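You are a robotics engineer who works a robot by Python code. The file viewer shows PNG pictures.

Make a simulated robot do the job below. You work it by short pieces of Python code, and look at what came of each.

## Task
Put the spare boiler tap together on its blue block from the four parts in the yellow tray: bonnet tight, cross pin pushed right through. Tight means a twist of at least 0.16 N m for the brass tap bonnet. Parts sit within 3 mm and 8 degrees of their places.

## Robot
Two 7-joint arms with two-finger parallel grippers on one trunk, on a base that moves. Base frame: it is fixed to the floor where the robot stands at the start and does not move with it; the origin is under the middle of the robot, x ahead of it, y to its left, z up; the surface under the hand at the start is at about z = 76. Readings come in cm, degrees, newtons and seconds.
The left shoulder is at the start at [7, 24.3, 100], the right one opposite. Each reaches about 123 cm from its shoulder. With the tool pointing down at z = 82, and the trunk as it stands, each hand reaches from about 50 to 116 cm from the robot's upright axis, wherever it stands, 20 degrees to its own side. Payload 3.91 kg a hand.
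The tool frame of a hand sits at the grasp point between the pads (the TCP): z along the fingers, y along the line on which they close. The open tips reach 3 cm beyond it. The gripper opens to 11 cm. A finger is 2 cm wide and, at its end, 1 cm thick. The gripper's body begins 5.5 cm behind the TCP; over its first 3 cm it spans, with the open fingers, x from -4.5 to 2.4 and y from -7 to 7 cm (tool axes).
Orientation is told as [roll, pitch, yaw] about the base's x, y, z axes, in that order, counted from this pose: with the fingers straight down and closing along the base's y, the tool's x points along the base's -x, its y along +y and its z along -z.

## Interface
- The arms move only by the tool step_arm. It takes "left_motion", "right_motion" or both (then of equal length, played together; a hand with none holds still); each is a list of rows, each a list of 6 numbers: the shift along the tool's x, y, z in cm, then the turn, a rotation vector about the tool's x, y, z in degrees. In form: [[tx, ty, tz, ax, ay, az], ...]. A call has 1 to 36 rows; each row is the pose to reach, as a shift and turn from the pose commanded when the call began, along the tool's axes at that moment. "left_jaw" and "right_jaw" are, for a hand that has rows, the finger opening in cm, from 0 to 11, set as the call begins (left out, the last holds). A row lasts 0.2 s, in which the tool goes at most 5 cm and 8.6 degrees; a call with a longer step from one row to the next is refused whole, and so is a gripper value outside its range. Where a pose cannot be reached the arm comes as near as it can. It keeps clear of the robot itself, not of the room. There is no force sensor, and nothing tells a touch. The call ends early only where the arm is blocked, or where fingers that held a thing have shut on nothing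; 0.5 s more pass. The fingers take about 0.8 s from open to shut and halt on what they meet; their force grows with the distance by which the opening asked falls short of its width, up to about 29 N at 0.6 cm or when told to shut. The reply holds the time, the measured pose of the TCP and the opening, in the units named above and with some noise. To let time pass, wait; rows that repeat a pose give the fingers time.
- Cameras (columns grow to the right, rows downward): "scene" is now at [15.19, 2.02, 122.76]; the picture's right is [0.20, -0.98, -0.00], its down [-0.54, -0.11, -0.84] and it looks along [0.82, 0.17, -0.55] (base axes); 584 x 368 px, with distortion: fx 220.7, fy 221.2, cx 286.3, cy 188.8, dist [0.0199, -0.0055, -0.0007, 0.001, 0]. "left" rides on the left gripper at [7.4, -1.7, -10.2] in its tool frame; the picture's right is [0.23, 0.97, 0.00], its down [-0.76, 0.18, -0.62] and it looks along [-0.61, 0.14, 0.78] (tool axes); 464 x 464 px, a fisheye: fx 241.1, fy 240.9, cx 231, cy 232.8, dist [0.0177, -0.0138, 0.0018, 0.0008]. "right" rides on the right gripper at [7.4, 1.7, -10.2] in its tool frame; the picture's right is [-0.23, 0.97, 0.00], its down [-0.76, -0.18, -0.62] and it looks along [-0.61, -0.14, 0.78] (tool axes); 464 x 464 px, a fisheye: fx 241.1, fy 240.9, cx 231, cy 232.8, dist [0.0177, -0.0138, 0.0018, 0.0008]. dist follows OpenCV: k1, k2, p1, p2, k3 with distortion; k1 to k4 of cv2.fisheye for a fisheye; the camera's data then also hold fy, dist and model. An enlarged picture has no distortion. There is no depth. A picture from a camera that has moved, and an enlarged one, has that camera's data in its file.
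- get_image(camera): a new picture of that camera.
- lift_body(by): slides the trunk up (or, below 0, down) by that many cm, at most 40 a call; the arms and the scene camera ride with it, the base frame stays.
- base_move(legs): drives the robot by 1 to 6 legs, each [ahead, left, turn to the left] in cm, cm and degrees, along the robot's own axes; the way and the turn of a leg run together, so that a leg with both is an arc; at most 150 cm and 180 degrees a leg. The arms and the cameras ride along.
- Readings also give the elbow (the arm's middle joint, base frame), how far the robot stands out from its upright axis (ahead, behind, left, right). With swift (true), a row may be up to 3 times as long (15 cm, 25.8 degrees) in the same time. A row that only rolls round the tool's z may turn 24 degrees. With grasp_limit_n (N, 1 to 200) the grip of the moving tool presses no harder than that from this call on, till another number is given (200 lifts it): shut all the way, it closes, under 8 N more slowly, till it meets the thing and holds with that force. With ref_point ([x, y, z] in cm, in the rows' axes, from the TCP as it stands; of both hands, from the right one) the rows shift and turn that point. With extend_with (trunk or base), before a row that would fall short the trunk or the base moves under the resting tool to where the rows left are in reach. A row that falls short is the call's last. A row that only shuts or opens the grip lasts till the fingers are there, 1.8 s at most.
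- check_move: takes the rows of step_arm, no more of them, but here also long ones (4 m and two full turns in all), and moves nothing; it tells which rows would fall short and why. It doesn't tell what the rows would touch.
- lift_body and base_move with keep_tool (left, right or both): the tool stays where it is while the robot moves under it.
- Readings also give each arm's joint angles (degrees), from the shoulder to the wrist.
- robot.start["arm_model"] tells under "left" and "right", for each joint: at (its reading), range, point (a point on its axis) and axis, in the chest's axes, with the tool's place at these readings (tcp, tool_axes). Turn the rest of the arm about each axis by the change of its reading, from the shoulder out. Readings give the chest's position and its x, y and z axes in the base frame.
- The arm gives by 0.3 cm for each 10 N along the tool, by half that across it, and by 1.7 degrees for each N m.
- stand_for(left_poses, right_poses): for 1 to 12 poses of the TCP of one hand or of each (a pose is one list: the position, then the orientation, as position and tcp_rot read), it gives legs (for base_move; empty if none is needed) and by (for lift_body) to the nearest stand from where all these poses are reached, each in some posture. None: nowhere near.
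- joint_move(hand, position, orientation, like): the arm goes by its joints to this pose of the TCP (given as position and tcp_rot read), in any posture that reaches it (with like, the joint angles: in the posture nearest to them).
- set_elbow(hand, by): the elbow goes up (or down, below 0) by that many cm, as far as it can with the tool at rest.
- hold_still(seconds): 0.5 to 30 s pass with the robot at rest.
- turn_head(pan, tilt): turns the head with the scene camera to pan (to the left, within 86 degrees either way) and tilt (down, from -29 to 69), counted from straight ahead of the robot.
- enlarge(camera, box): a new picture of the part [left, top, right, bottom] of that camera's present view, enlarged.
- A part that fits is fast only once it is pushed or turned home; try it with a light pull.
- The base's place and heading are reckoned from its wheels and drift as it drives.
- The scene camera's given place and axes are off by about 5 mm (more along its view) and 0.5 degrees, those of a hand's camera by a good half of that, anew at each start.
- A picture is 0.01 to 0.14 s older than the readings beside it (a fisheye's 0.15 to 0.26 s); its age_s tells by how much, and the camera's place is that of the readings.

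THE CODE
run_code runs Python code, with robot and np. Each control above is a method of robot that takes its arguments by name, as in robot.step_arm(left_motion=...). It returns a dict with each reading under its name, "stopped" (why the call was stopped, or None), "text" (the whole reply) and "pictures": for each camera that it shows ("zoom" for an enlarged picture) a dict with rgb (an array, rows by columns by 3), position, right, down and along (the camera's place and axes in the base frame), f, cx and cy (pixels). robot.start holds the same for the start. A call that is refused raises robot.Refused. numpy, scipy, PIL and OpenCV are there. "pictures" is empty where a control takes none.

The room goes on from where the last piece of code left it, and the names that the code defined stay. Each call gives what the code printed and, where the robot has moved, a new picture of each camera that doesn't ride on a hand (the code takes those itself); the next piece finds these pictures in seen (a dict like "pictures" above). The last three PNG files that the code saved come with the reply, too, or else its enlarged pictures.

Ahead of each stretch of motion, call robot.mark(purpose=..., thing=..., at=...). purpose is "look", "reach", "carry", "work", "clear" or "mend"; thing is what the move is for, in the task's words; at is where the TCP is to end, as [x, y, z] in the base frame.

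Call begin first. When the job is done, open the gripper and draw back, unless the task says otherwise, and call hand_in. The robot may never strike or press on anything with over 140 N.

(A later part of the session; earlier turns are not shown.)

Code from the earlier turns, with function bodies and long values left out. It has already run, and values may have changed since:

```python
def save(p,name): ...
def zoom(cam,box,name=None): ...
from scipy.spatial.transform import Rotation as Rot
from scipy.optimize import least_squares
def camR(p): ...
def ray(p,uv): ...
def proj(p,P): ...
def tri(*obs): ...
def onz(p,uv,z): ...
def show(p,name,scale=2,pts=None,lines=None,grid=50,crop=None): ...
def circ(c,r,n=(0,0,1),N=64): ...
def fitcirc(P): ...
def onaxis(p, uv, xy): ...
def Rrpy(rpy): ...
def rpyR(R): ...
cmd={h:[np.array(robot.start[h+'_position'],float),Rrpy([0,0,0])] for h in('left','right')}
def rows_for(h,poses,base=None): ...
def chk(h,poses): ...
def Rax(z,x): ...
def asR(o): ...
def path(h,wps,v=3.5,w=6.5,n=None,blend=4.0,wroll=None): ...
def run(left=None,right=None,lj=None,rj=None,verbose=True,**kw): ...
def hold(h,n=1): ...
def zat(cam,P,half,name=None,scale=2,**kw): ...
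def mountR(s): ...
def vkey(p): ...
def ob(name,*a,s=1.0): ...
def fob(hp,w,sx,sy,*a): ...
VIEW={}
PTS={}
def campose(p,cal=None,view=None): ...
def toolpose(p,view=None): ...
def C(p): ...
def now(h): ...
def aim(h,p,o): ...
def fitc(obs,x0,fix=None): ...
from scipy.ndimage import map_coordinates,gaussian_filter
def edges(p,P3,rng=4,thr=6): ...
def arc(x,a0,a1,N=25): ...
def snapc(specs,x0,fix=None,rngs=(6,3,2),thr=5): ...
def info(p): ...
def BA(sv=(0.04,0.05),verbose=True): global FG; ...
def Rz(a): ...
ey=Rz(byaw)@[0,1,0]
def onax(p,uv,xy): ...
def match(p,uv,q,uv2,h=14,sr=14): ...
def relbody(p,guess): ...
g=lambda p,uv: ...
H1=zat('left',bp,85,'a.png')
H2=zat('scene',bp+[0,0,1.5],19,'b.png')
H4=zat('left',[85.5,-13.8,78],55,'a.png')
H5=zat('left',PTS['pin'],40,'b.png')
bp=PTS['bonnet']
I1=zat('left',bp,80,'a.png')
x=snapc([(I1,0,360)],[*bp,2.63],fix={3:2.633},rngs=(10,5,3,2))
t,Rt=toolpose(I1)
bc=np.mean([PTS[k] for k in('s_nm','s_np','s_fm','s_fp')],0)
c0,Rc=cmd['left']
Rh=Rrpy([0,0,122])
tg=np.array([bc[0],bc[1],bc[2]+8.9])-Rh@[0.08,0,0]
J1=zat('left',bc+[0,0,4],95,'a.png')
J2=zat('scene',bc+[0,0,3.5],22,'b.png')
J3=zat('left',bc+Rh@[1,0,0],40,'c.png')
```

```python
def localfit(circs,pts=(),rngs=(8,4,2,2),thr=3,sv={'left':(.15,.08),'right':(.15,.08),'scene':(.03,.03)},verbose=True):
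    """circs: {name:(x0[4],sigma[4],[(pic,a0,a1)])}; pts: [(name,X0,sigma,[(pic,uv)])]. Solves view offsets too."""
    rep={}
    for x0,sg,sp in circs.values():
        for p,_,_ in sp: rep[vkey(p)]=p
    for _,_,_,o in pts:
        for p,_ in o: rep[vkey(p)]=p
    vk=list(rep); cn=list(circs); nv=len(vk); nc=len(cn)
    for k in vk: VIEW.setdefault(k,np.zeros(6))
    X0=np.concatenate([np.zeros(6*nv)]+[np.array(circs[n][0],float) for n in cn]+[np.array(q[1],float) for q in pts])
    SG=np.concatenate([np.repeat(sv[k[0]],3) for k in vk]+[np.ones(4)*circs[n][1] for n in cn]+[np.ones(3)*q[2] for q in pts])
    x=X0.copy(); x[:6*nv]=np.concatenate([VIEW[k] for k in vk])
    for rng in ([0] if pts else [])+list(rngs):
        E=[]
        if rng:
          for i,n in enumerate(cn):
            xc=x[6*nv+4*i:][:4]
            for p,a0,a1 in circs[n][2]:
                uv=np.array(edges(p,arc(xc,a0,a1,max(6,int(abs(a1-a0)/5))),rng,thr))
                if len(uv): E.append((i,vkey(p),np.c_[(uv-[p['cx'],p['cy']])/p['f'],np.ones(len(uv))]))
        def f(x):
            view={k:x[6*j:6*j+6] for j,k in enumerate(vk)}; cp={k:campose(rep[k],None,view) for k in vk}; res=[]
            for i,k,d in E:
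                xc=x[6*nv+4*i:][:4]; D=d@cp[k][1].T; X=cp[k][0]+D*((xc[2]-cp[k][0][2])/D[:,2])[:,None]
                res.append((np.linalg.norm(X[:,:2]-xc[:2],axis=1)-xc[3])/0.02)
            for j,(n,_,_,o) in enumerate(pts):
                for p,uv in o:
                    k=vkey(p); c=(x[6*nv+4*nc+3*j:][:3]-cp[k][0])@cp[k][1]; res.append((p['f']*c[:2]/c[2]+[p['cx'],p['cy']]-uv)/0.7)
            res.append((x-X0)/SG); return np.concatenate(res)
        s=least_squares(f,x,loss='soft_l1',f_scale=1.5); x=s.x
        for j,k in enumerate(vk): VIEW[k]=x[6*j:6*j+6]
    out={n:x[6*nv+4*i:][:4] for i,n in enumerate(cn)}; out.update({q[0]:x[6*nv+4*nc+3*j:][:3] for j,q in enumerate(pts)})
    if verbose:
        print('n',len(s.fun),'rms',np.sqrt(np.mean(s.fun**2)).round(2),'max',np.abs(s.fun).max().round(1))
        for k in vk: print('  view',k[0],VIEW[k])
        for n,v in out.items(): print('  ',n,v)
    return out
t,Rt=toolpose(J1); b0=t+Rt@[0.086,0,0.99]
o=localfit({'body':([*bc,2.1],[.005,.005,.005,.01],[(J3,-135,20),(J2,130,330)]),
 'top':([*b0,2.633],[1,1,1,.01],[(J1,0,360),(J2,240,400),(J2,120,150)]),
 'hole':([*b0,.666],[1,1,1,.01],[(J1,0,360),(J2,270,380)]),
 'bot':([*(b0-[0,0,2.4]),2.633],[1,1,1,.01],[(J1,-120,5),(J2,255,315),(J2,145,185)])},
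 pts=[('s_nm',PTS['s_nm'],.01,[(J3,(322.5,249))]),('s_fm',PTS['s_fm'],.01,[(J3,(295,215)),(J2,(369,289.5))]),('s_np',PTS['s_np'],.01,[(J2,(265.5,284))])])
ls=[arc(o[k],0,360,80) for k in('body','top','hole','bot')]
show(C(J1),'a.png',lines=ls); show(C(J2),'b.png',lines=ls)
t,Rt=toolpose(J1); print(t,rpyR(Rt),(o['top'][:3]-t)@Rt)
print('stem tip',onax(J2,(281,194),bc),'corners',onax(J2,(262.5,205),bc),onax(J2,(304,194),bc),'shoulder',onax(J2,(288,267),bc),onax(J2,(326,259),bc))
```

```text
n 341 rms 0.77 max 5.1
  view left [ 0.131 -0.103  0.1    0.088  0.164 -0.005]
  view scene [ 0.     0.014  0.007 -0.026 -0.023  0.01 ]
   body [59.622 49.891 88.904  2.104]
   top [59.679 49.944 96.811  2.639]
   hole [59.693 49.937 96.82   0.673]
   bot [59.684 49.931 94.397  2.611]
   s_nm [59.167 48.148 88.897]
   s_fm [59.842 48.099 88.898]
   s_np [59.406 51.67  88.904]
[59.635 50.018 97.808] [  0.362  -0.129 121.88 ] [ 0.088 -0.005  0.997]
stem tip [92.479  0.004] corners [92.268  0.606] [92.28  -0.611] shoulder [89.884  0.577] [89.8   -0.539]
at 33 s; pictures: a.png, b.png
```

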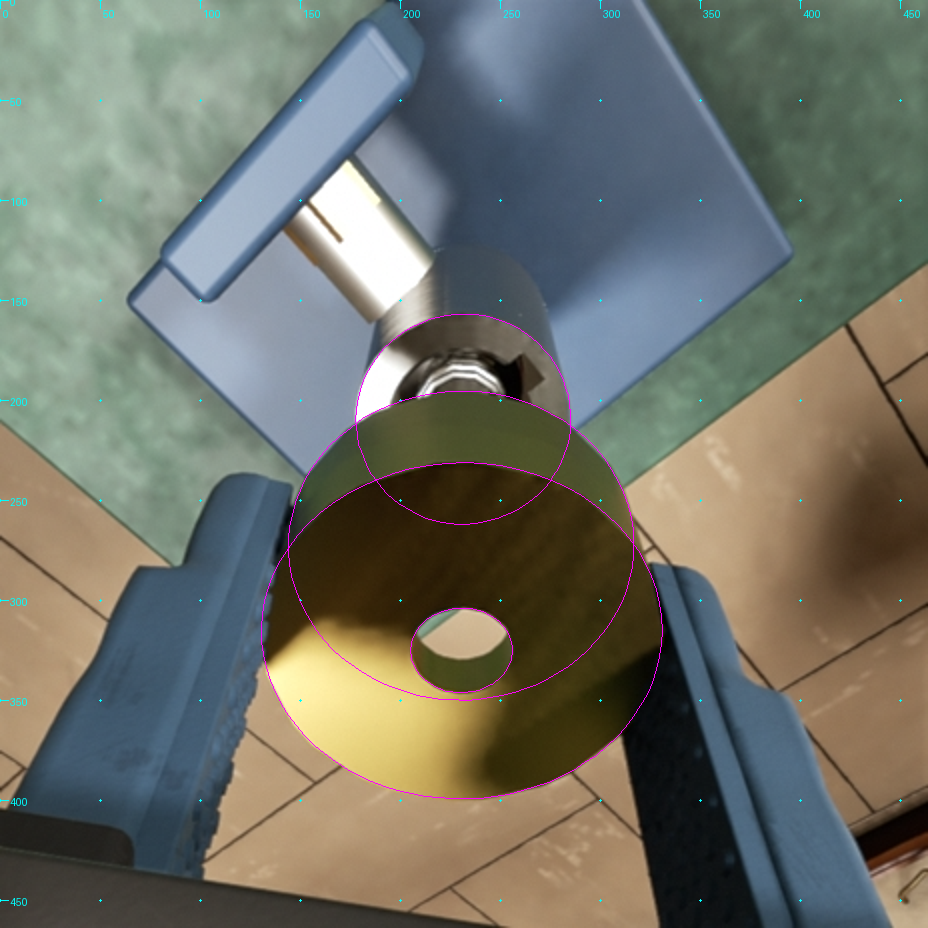

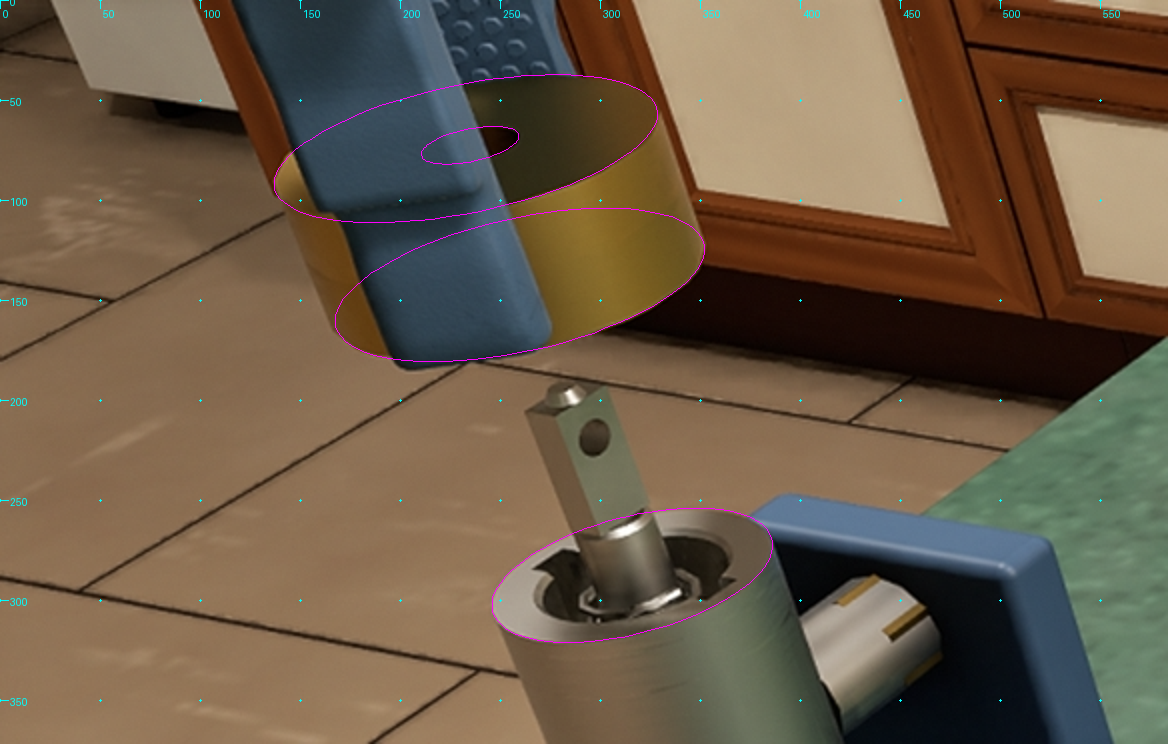

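```python
cmd['left']=[t.copy(),Rt.copy()]
BON=(o['hole'][:3]-t)@Rt; BON[2]=0.995; print(BON)
Rb0=Rt.copy()   # tool orientation at which the bonnet is level
def bpose(xy,ztop,R): return np.array([xy[0],xy[1],ztop])-R@BON,R
robot.mark(purpose='carry',thing='brass tap bonnet over the stem onto the body',at=[59.6,49.95,92.0])
r=run(left=path('left',[bpose((59.66,49.915),95.5,Rb0),bpose((59.66,49.915),92.7,Rb0)],v=1.0,blend=.5)); robot.hold_still(seconds=0.5)
K1=zat('left',bc+[0,0,3],85,'a.png'); K2=zat('scene',bc+[0,0,2],19,'b.png')
```

```text
[ 0.102 -0.013  0.995]
left n 7 cmd [59.601 49.996 93.695] meas-cmd [ 0.009  0.154 -0.215] rot [0.3, 0.1, 121.8] drot [-0.162 -0.174 -0.08 ] w 5.13 q [102.0, 81.8, -87.6, 119.2, 98.5, -101.4, 160.2] t 34.7
at 35 s; pictures: scene, a.png, b.png
```

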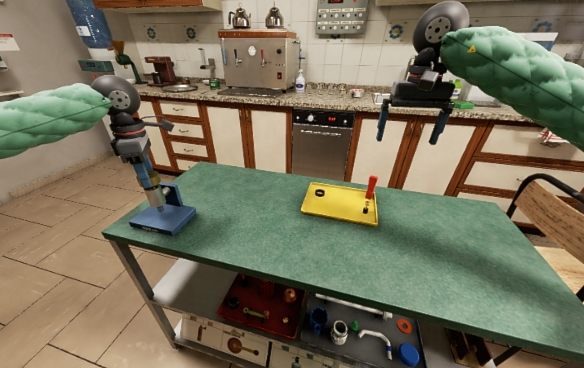

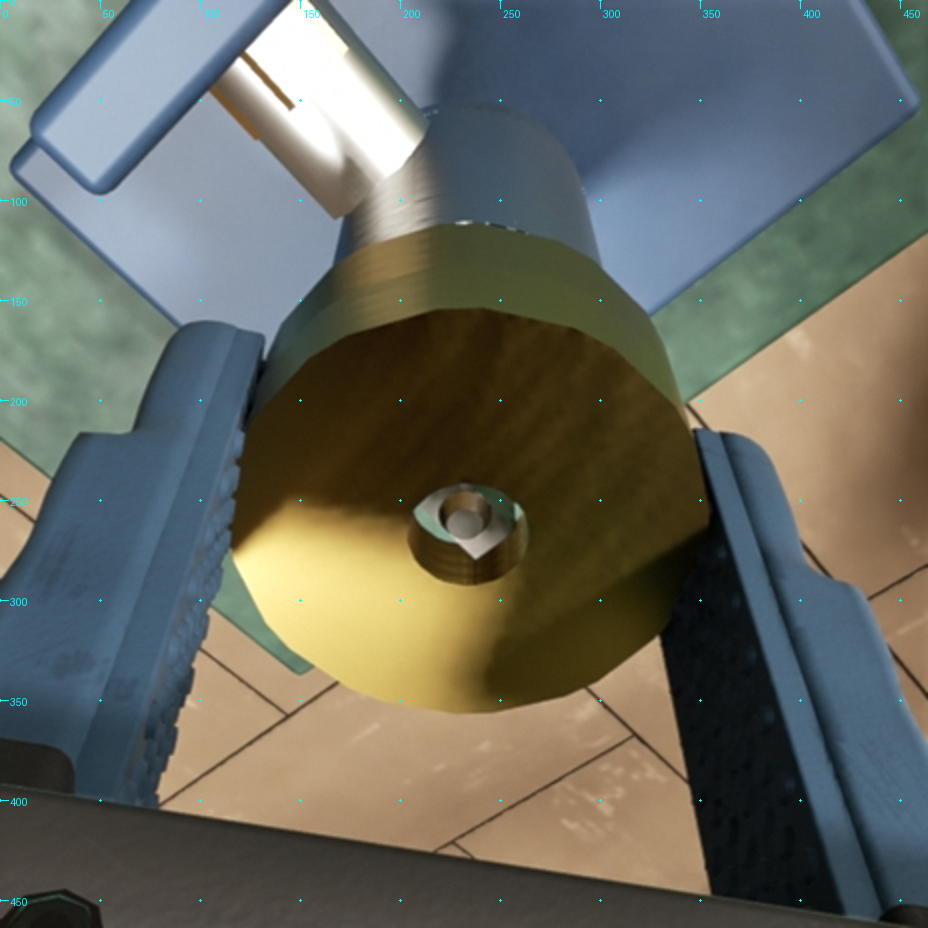

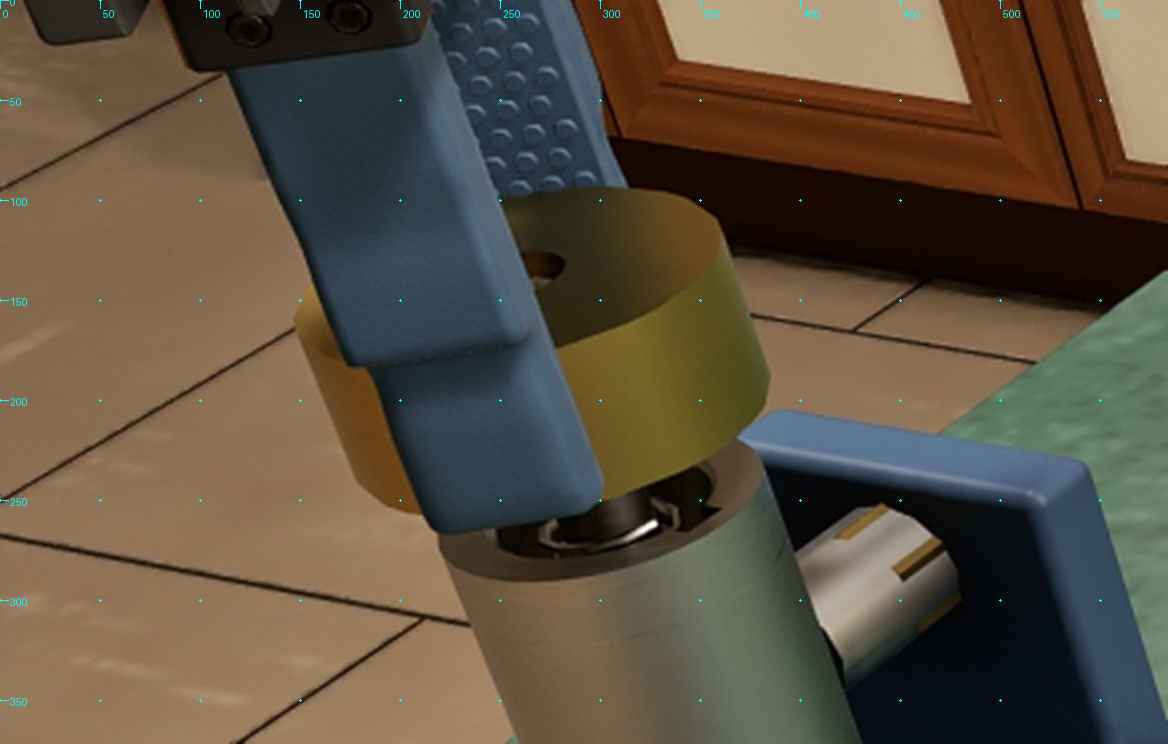

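```python
xdir=Rb0@[1,0,0]
print('hole depth',o['hole'][2]-onax(J1,(231,329.5),o['hole'][:3]-0.67*xdir)[0])
def bonfit(zg,name='b.png',extra=True):
    """bonnet pose from scene cam and in-hand pose from hand cam"""
    p1=zat('left',cmd['left'][0]+cmd['left'][1]@[0,0,1.6],75); p2=zat('scene',bc+[0,0,1],19)
    t,R=toolpose(p1); b=t+R@BON
    x=snapc([(p1,0,120),(p1,120,240),(p1,240,360)],[*b,2.636],fix={3:2.636},rngs=(8,4,2)); print('in hand',(x[:3]-t)@R,'tool rpy',rpyR(R))
    uv,m=match(K2,(520,247),p2,proj(C(p2),PL)[0],h=22,sr=14); dd=uv-proj(C(p2),PL)[0]; print('plate corner shift px',dd,m)
    q=dict(p2); q['cx']+=dd[0]; q['cy']+=dd[1]
    best=None
    if '_g' not in q: q['_g']=gaussian_filter(q['rgb'].astype(float),(0.7,0.7,0))
    gm=np.sqrt(sum(np.gradient(q['_g'][...,c],axis=a)**2 for c in range(3) for a in(0,1))); gm=np.minimum(gm,20)
    sc=[]; zs=np.arange(zg-0.6,zg+0.9,0.01); lat=np.array([0.73,-0.68,0]); ds=np.arange(-.2,.201,.02); Cq=C(q)
    for z in zs:
        row=[]
        for d in ds:
            c=bc+d*lat; uvs=np.r_[proj(Cq,arc([c[0],c[1],z,2.636],0,360,120)),proj(Cq,arc([c[0],c[1],z-2.41,2.62],145,315,60))]
            row.append(map_coordinates(gm,[uvs[:,1],uvs[:,0]],order=1).mean())
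        sc.append(row)
    i,j=np.unravel_index(np.argmax(sc),np.shape(sc)); z=zs[i]; c=bc+ds[j]*lat
    print('bonnet top z',round(z,3),'above rim',round(z-bc[2],3),'lateral',round(ds[j],2),'cmd top',round((cmd['left'][0]+cmd['left'][1]@BON)[2],3))
    show(Cq,name,lines=[arc([c[0],c[1],z,2.636],0,360,80),arc([c[0],c[1],z-2.41,2.62],140,320,60)]); show(p1,'a.png')
    return z,p1,q
PL=onz(C(K2),(520,247),86.7); print(PL)
z,_,_=bonfit(92.7)
r=run(left=path('left',[bpose(bc+[.01,.01,0],91.9,Rb0),bpose(bc,90.9,Rb0)],v=0.6,blend=.3)); robot.hold_still(seconds=0.5)
z,M1,M2=bonfit(90.9)
```

```text
hole depth 0.7688976086943455
[64.087 46.565 86.7  ]
  n 60 rms 0.0142 x [59.49  49.988 92.609  2.636]
in hand [ 0.083 -0.003  0.996] tool rpy [  0.32    0.037 121.976]
plate corner shift px [0.192 0.309] 0.9969913
bonnet top z 92.68 above rim 3.777 lateral -0.06 cmd top 92.7
left n 6 cmd [59.564 49.968 91.895] meas-cmd [ 0.076 -0.018 -0.275] rot [0.3, 0.1, 121.8] drot [-0.162 -0.174 -0.08 ] w 5.13 q [100.6, 82.1, -88.1, 119.6, 97.3, -99.8, 160.1] t 36.8
  n 61 rms 0.0141 x [59.423 49.976 90.842  2.636]
in hand [ 0.086 -0.004  0.991] tool rpy [  0.308  -0.032 121.9  ]
plate corner shift px [0.435 0.176] 0.9801292
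bonnet top z 90.89 above rim 1.987 lateral 0.02 cmd top 90.9
at 37 s; pictures: scene, b.png, a.png
```

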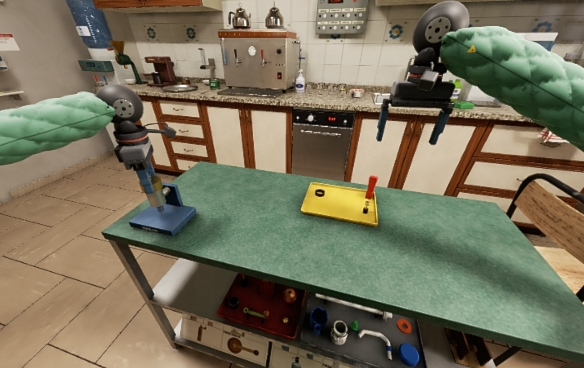

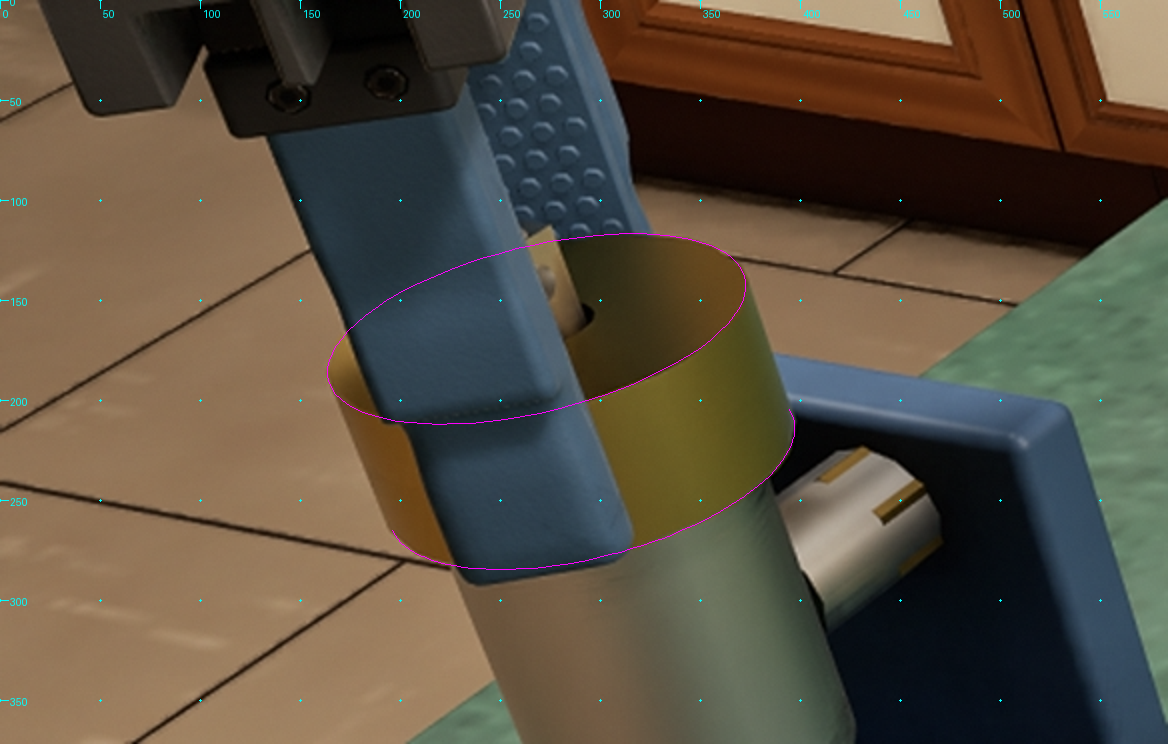

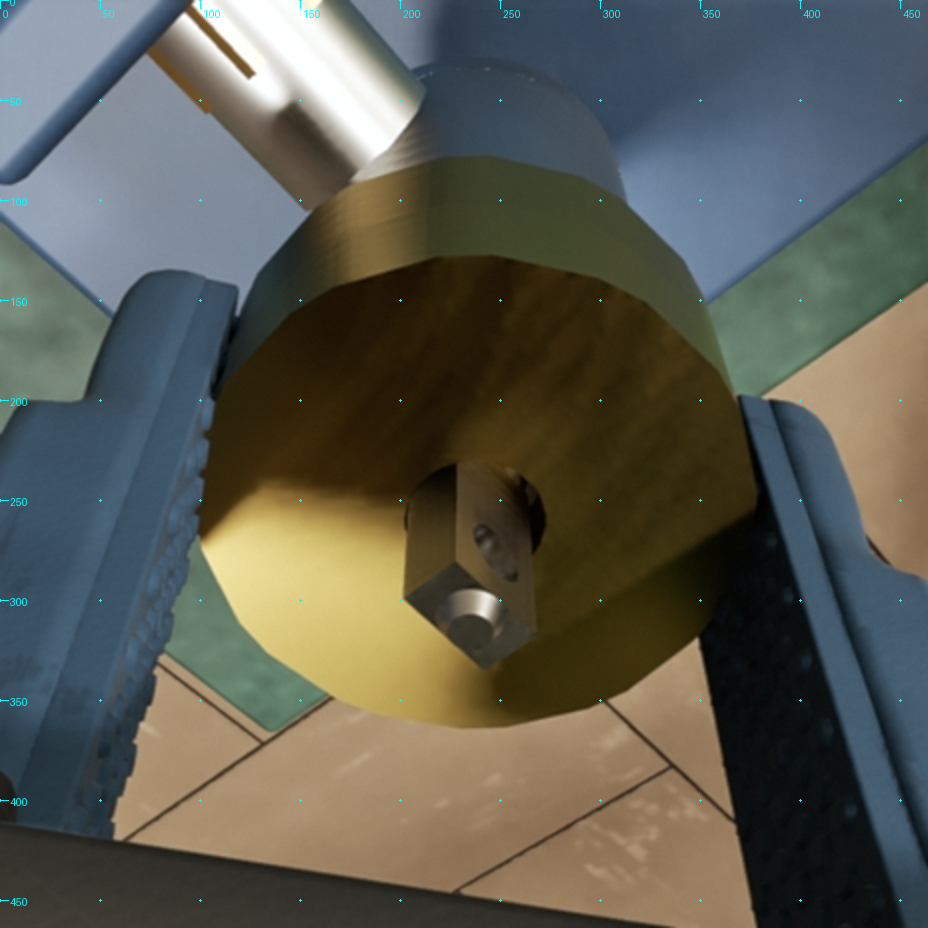

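```python
r=run(left=[bpose(bc,90.6,Rb0),bpose(bc,90.3,Rb0)]); robot.hold_still(seconds=0.5)
z,M1,M2=bonfit(90.3)
```

```text
left n 2 cmd [59.564 49.968 91.295] meas-cmd [-0.074  0.162  0.055] rot [0.1, 0.1, 122.0] drot [-0.056 -0.344  0.12 ] w 5.13 q [100.3, 82.2, -88.1, 119.7, 97.0, -99.5, 160.1] t 38.0
  n 64 rms 0.0128 x [59.6   50.018 90.508  2.636]
in hand [ 0.051 -0.002  1.029] tool rpy [  0.173  -0.093 122.012]
plate corner shift px [ 0.009 -0.321] 0.9769624
bonnet top z 90.68 above rim 1.777 lateral -0.02 cmd top 90.3
at 39 s; pictures: scene, b.png, a.png
```

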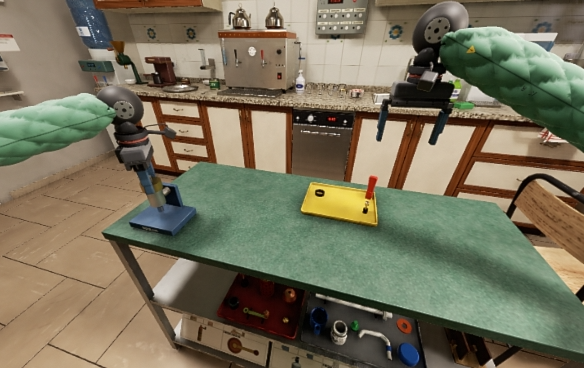

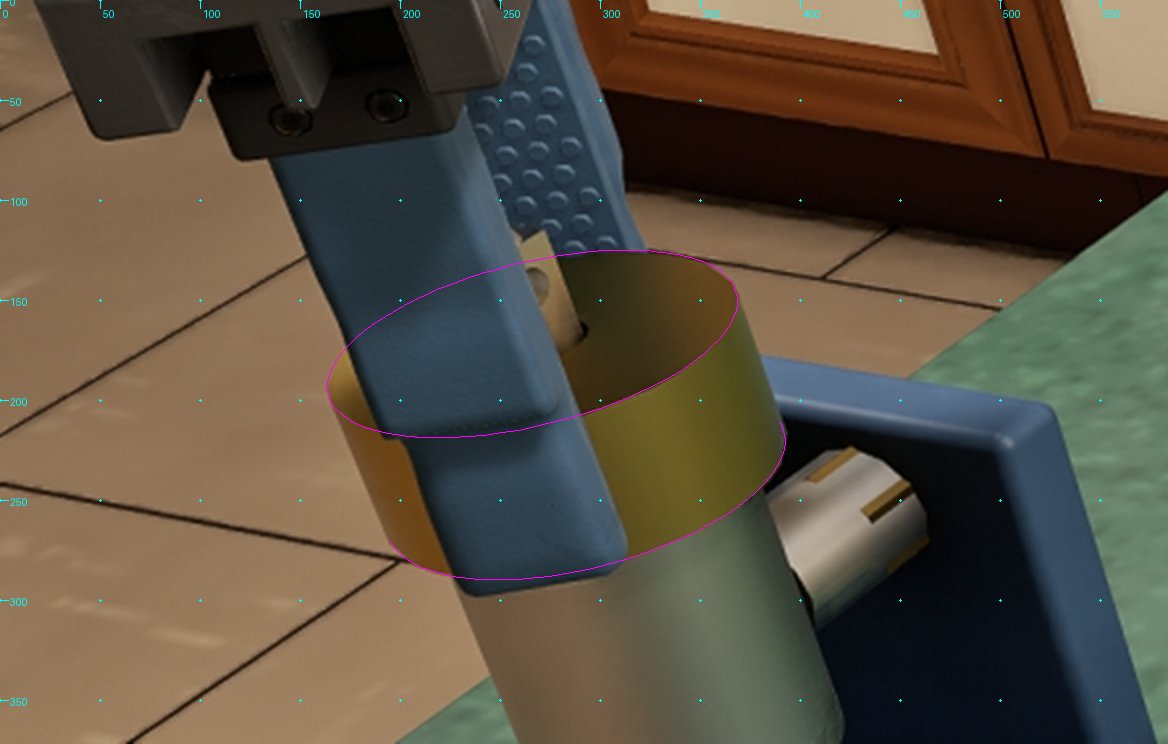

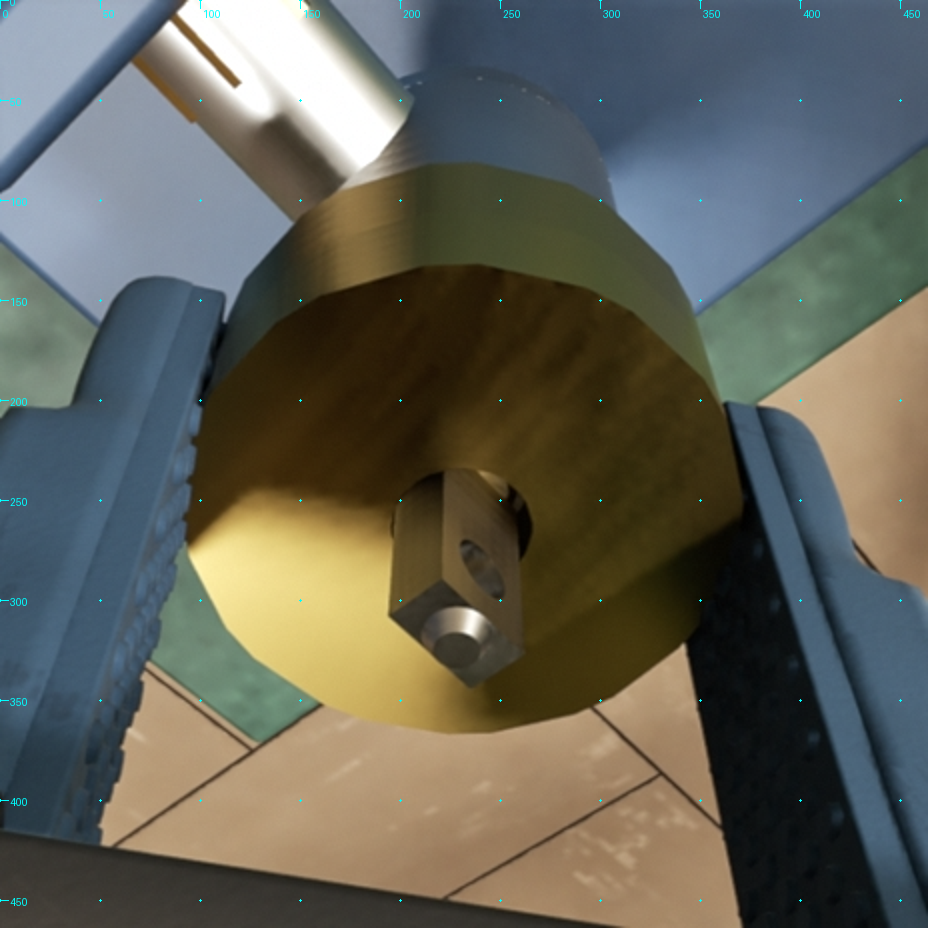

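```python
cmd['left'][1]=Rrpy([0.3,0.0,121.9]); BON=np.array([0.08,-0.005,0.995]); cmd['left'][0]=bpose(bc,90.3,cmd['left'][1])[0]
YAW=121.9
def stroke(y1,z0,z1,step=15,zfirst=None):
    global YAW
    n=int(np.ceil(abs(y1-YAW)/step))+1; w=np.ones(n); w[0]=w[-1]=0.5; s=np.cumsum(w)/w.sum()
    ps=[bpose(bc,z0+(z1-z0)*k,Rrpy([TILT[0],TILT[1],YAW+(y1-YAW)*k])) for k in s]; return ps
TILT=[0.3,0.0]
robot.mark(purpose='work',thing='brass tap bonnet, screwed down',at=[59.6,49.9,91.3])
r=run(left=stroke(2,90.45,90.35)); YAW=2; robot.hold_still(seconds=0.5)
z,M1,M2=bonfit(90.4)
```

```text
left n 9 cmd [59.702 49.89  91.345] meas-cmd [-0.062  0.16  -0.015] rot [0.0, -0.2, 2.3] drot [-0.292 -0.211  0.299] w 5.13 q [99.1, 82.1, -87.0, 119.7, 96.7, -99.4, 40.4] t 40.8
  n 69 rms 0.0133 x [59.601 50.012 90.426  2.636]
in hand [ 0.041 -0.006  1.032] tool rpy [-0.055 -0.227  2.251]
plate corner shift px [0.128 0.546] 0.98589575
bonnet top z 90.64 above rim 1.737 lateral -0.02 cmd top 90.35
at 41 s; pictures: scene, b.png, a.png
```

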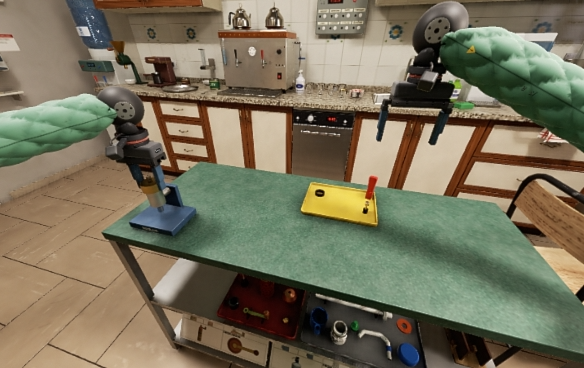

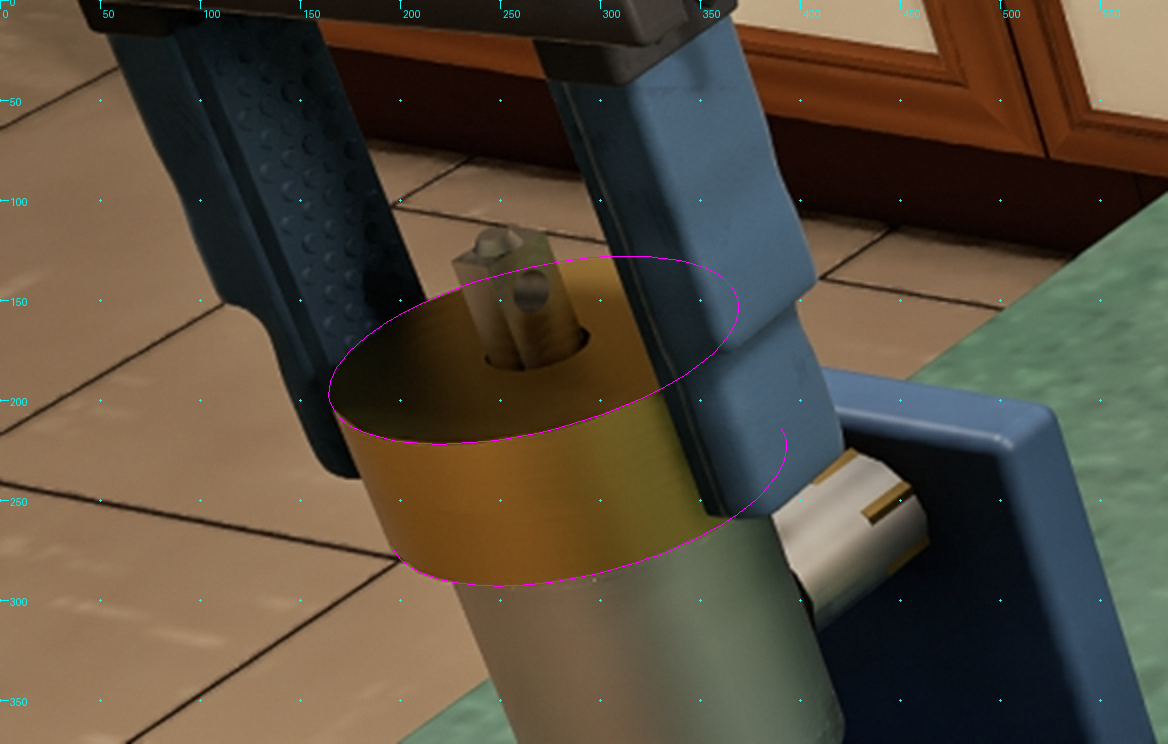

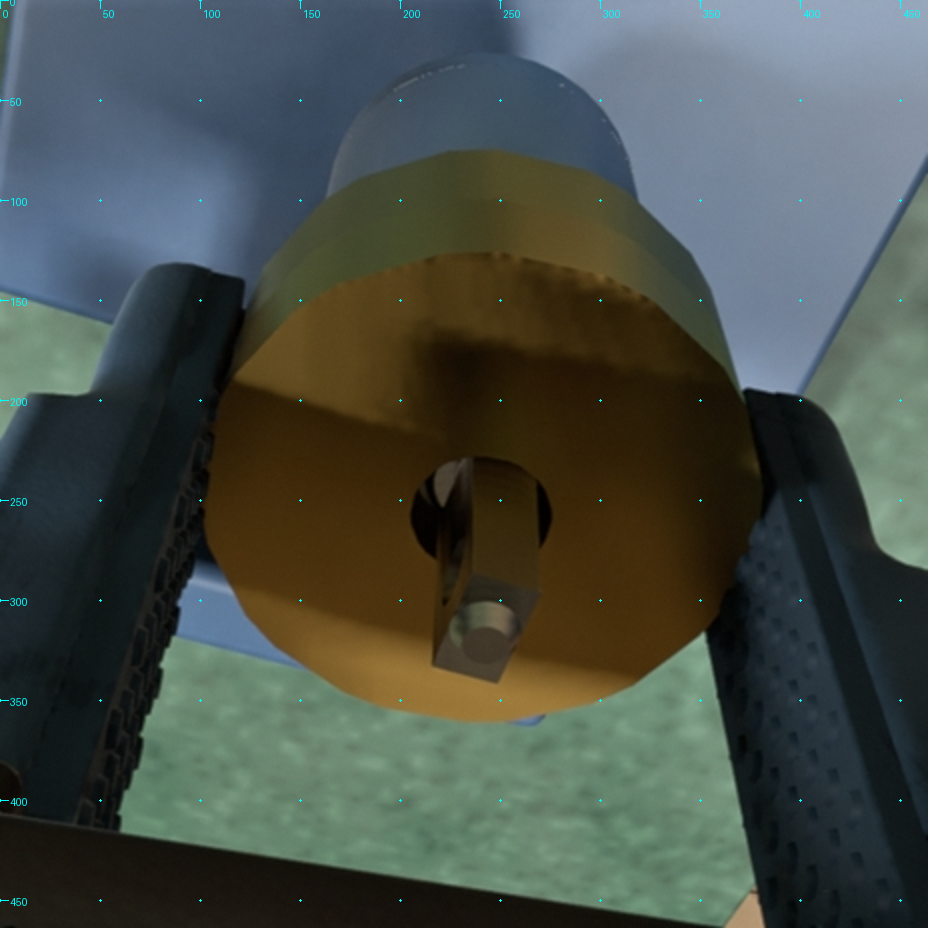

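```python
def bonang(p):
    t,R=toolpose(p); b=t+R@BON
    x=snapc([(p,0,120),(p,120,240),(p,240,360)],[*b,2.636],fix={3:2.636},rngs=(8,4,2))
    uv=edges(p,arc(x,0,360,360),3,4); q=C(p); P=np.array([(onz(q,u,x[2])-x[:3])@R for u in uv])
    a=np.arctan2(P[:,1],P[:,0]); rr=np.hypot(P[:,0],P[:,1]); k=np.abs(np.cos(a))>0.35; a=a[k]; rr=rr[k]
    A=np.c_[np.ones(len(a)),np.cos(a),np.sin(a),np.cos(2*a),np.sin(2*a),np.cos(12*a),np.sin(12*a)]
    s=least_squares(lambda w:A@w-rr,np.r_[2.6,np.zeros(6)],loss='soft_l1',f_scale=.005).x
    ang=np.degrees(np.arctan2(-s[6],-s[5]))/12; print('flat angle in tool',round(ang,2),'amp',np.hypot(s[5],s[6]).round(4)); return ang
bonang(J1); bonang(K1); bonang(M1)
ps=stroke(-196,90.35,90.25); print(robot.check_move(left_motion=rows_for('left',ps))['text'])
```

```text
n 61 rms 0.0185 x [59.677 49.942 96.815  2.636]
flat angle in tool 0.14 amp 0.0188
  n 63 rms 0.0156 x [59.488 49.992 92.597  2.636]
flat angle in tool 0.17 amp 0.0194
  n 69 rms 0.0133 x [59.601 50.012 90.426  2.636]
flat angle in tool 0.02 amp 0.0189
left hand would fall short: row 14, 15 (row 14: joint 7 at its end (1 is at the shoulder); short by 0.0 cm and 36.0 degrees; another posture of the arm reaches the last pose; with extend_with the robot looks for a place from which the rows are in reach)
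at 41 s; pictures: scene
```

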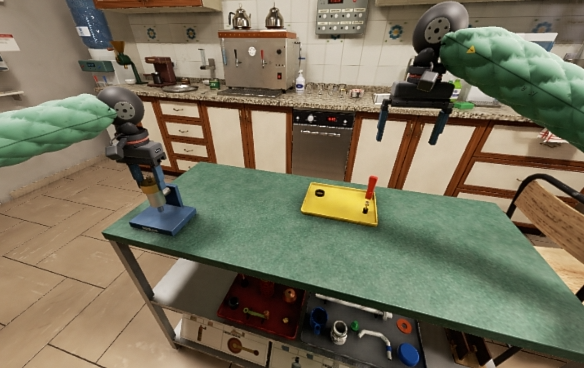

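```python
def rows_for(h,poses,base=None):
    p0,Rr=base or cmd[h]; out=[]; prev=np.zeros(3)
    for p,R in poses:
        v=Rot.from_matrix(Rr.T@R).as_rotvec(degrees=True); n=np.linalg.norm(v)
        if n>1e-6: v=min([v,v-360*v/n,v+360*v/n],key=lambda c:np.linalg.norm(c-prev))
        prev=v; out.append([float(x) for x in np.r_[Rr.T@(np.array(p)-p0),v]])
    return out
ps=stroke(-200,90.35,90.25); ck=robot.check_move(left_motion=rows_for('left',ps))['text']; print(ck)
if 'every row' in ck:
    r=run(left=ps); YAW=-200; robot.hold_still(seconds=0.5)
    z,M1,M2=bonfit(90.3); bonang(M1)
```

```text
every row is in reach
left n 15 cmd [59.547 49.915 91.245] meas-cmd [-0.027  0.045 -0.085] rot [0.3, -0.1, 160.2] drot [0.034 0.094 0.2  ] w 5.13 q [96.3, 82.3, -84.2, 119.8, 96.7, -99.7, -161.5] t 44.6
  n 62 rms 0.0147 x [59.414 49.915 90.199  2.636]
in hand [ 0.065 -0.001  0.951] tool rpy [  0.375  -0.141 160.294]
plate corner shift px [-0.     0.345] 0.9768957
bonnet top z 90.54 above rim 1.637 lateral -0.0 cmd top 90.25
  n 62 rms 0.0147 x [59.414 49.915 90.199  2.636]
flat angle in tool 0.03 amp 0.0193
at 45 s; pictures: scene, b.png, a.png
```

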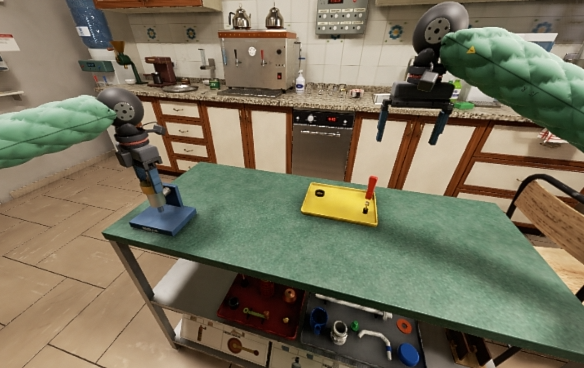

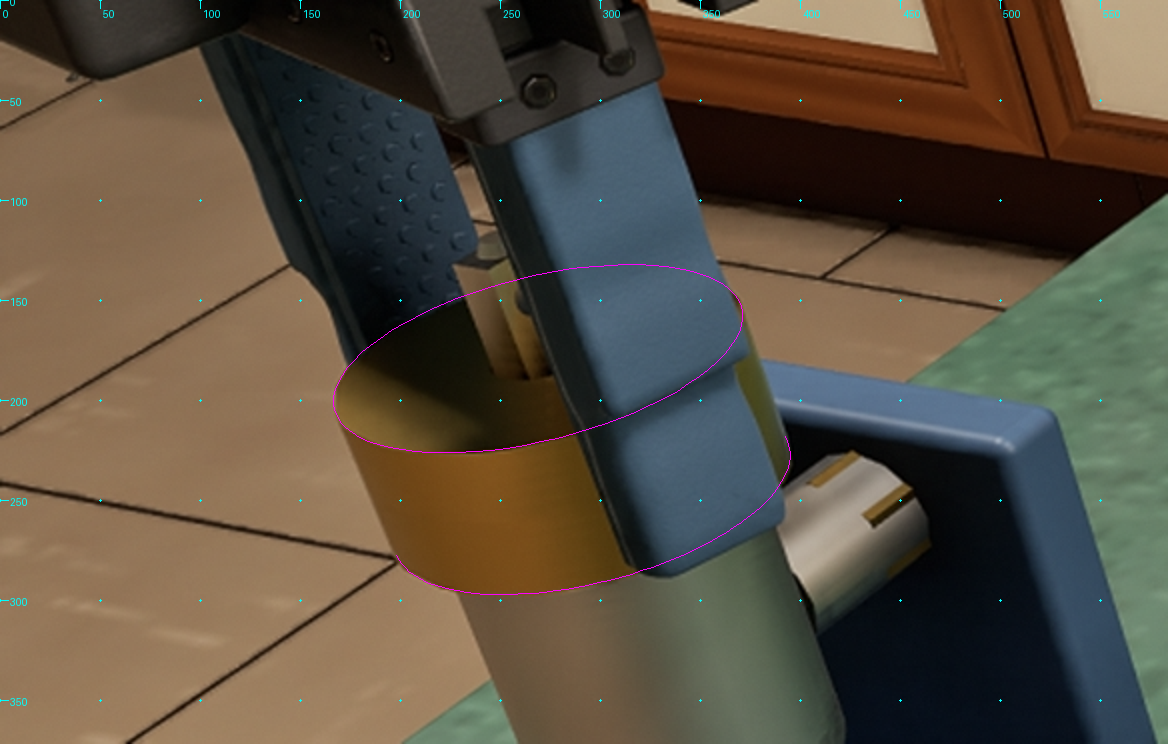

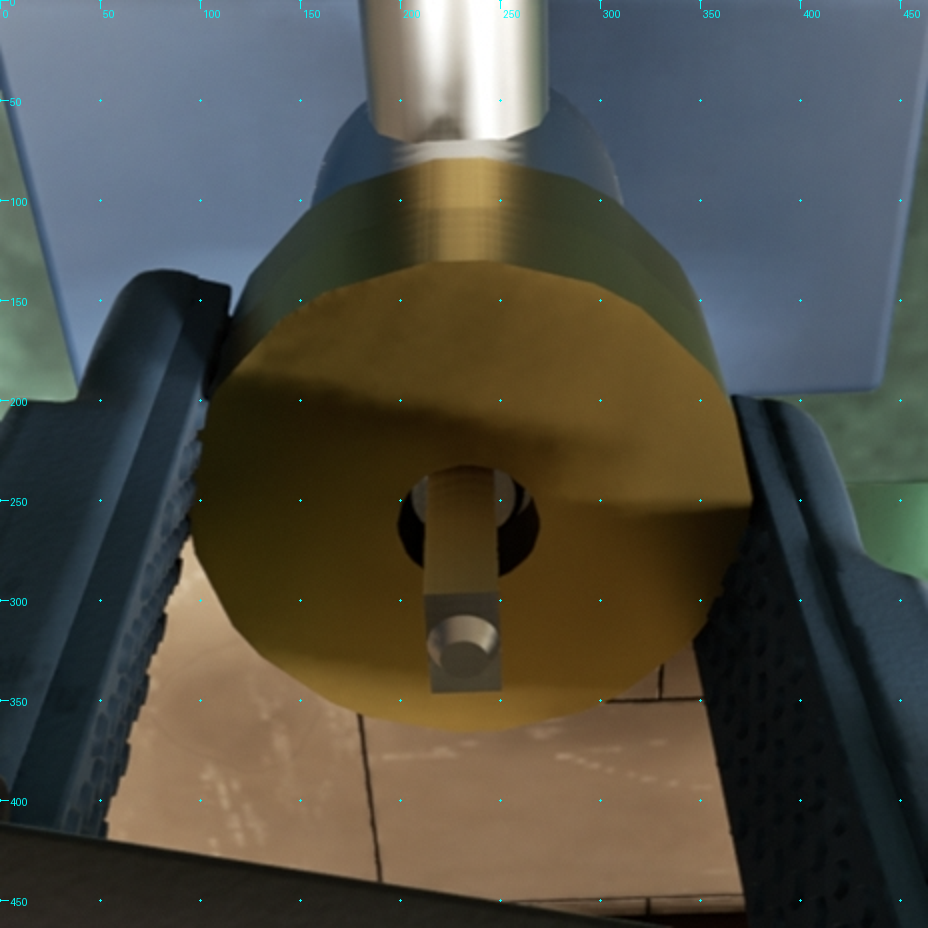

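```python
TILT=[0.15,0.0]; BON=np.array([0.04,-0.003,0.99])
def rewind(y1,z,first=2):
    global YAW
    R=Rrpy([*TILT,YAW]); ps=[bpose(bc,z,R)]*first if first>1 else hold('left',1)
    ps=ps+stroke(y1,z,z,step=22)
    ck=robot.check_move(left_motion=rows_for('left',ps))['text']
    assert 'every row' in ck,ck
    r=run(left=ps,lj=6.6); YAW=y1; return r
def turn(y1,z0,z1,step=15,grip=True,**kw):
    global YAW
    ps=(hold('left',1) if grip else [])+stroke(y1,z0,z1,step=step)
    ck=robot.check_move(left_motion=rows_for('left',ps))['text']
    assert 'every row' in ck,ck
    r=run(left=ps,lj=0.0 if grip else None,**kw); YAW=y1; return r
robot.mark(purpose='work',thing='brass tap bonnet, screwed down',at=[59.6,49.9,91.4])
r=rewind(130,90.54)
N1=zat('left',cmd['left'][0]+cmd['left'][1]@[0,0,1.6],75,'a.png'); bonang(N1); print(toolpose(N1)[0])
```

```text
left n 18 cmd [59.596 49.918 91.53 ] meas-cmd [-0.036  0.012 -0.35 ] rot [0.3, 0.4, 130.3] drot [-0.402 -0.143  0.299] w 6.61 q [99.5, 82.3, -87.4, 119.8, 97.1, -99.2, 168.5] t 49.0
  n 73 rms 0.0146 x [59.47  50.065 90.261  2.636]
flat angle in tool -4.21 amp 0.0183
[59.387 50.009 91.286]
at 49 s; pictures: scene, a.png
```

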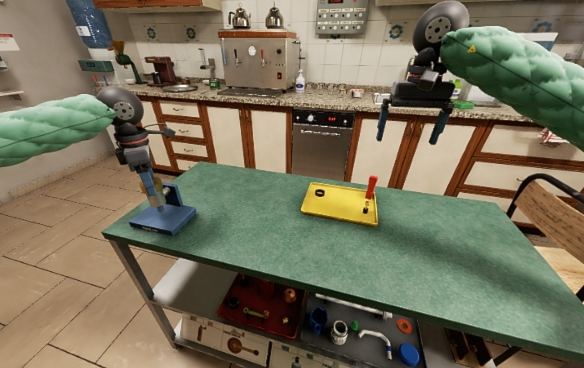

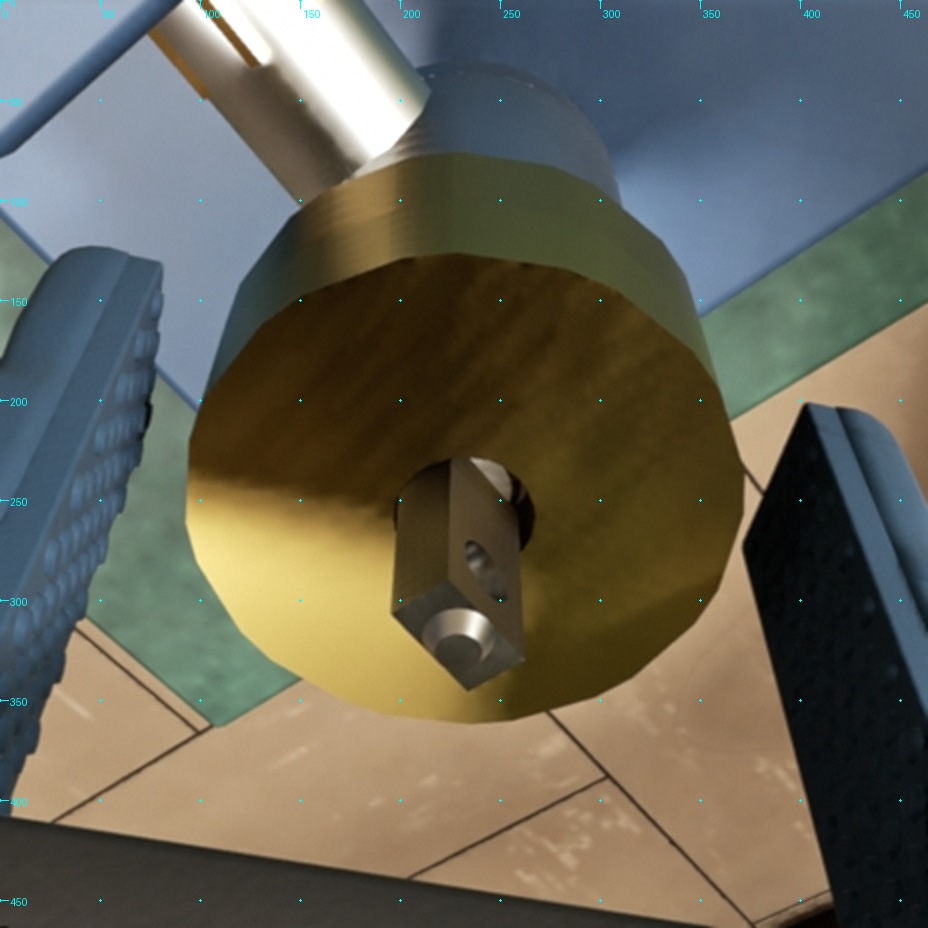

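```python
print('tang hole',onax(J2,(297,218.5),bc-0.3*ey))
r=turn(-200,90.50,90.33); robot.hold_still(seconds=0.5)
z,M1,M2=bonfit(90.3); bonang(M1)
```

```text
tang hole [91.606  0.017]
left n 24 cmd [59.584 49.901 91.32 ] meas-cmd [ 0.086  0.199 -0.18 ] rot [0.2, 0.0, 160.1] drot [-0.047  0.017  0.1  ] w 5.13 q [96.8, 82.2, -84.9, 119.9, 96.5, -99.5, -161.5] t 55.4
  n 63 rms 0.0153 x [59.499 49.915 90.199  2.636]
in hand [-0.015 -0.008  1.025] tool rpy [  0.122  -0.087 160.192]
plate corner shift px [0.204 0.338] 0.9768202
bonnet top z 90.35 above rim 1.447 lateral -0.0 cmd top 90.33
  n 63 rms 0.0153 x [59.499 49.915 90.199  2.636]
flat angle in tool 0.15 amp 0.0191
at 56 s; pictures: scene, b.png, a.png
```

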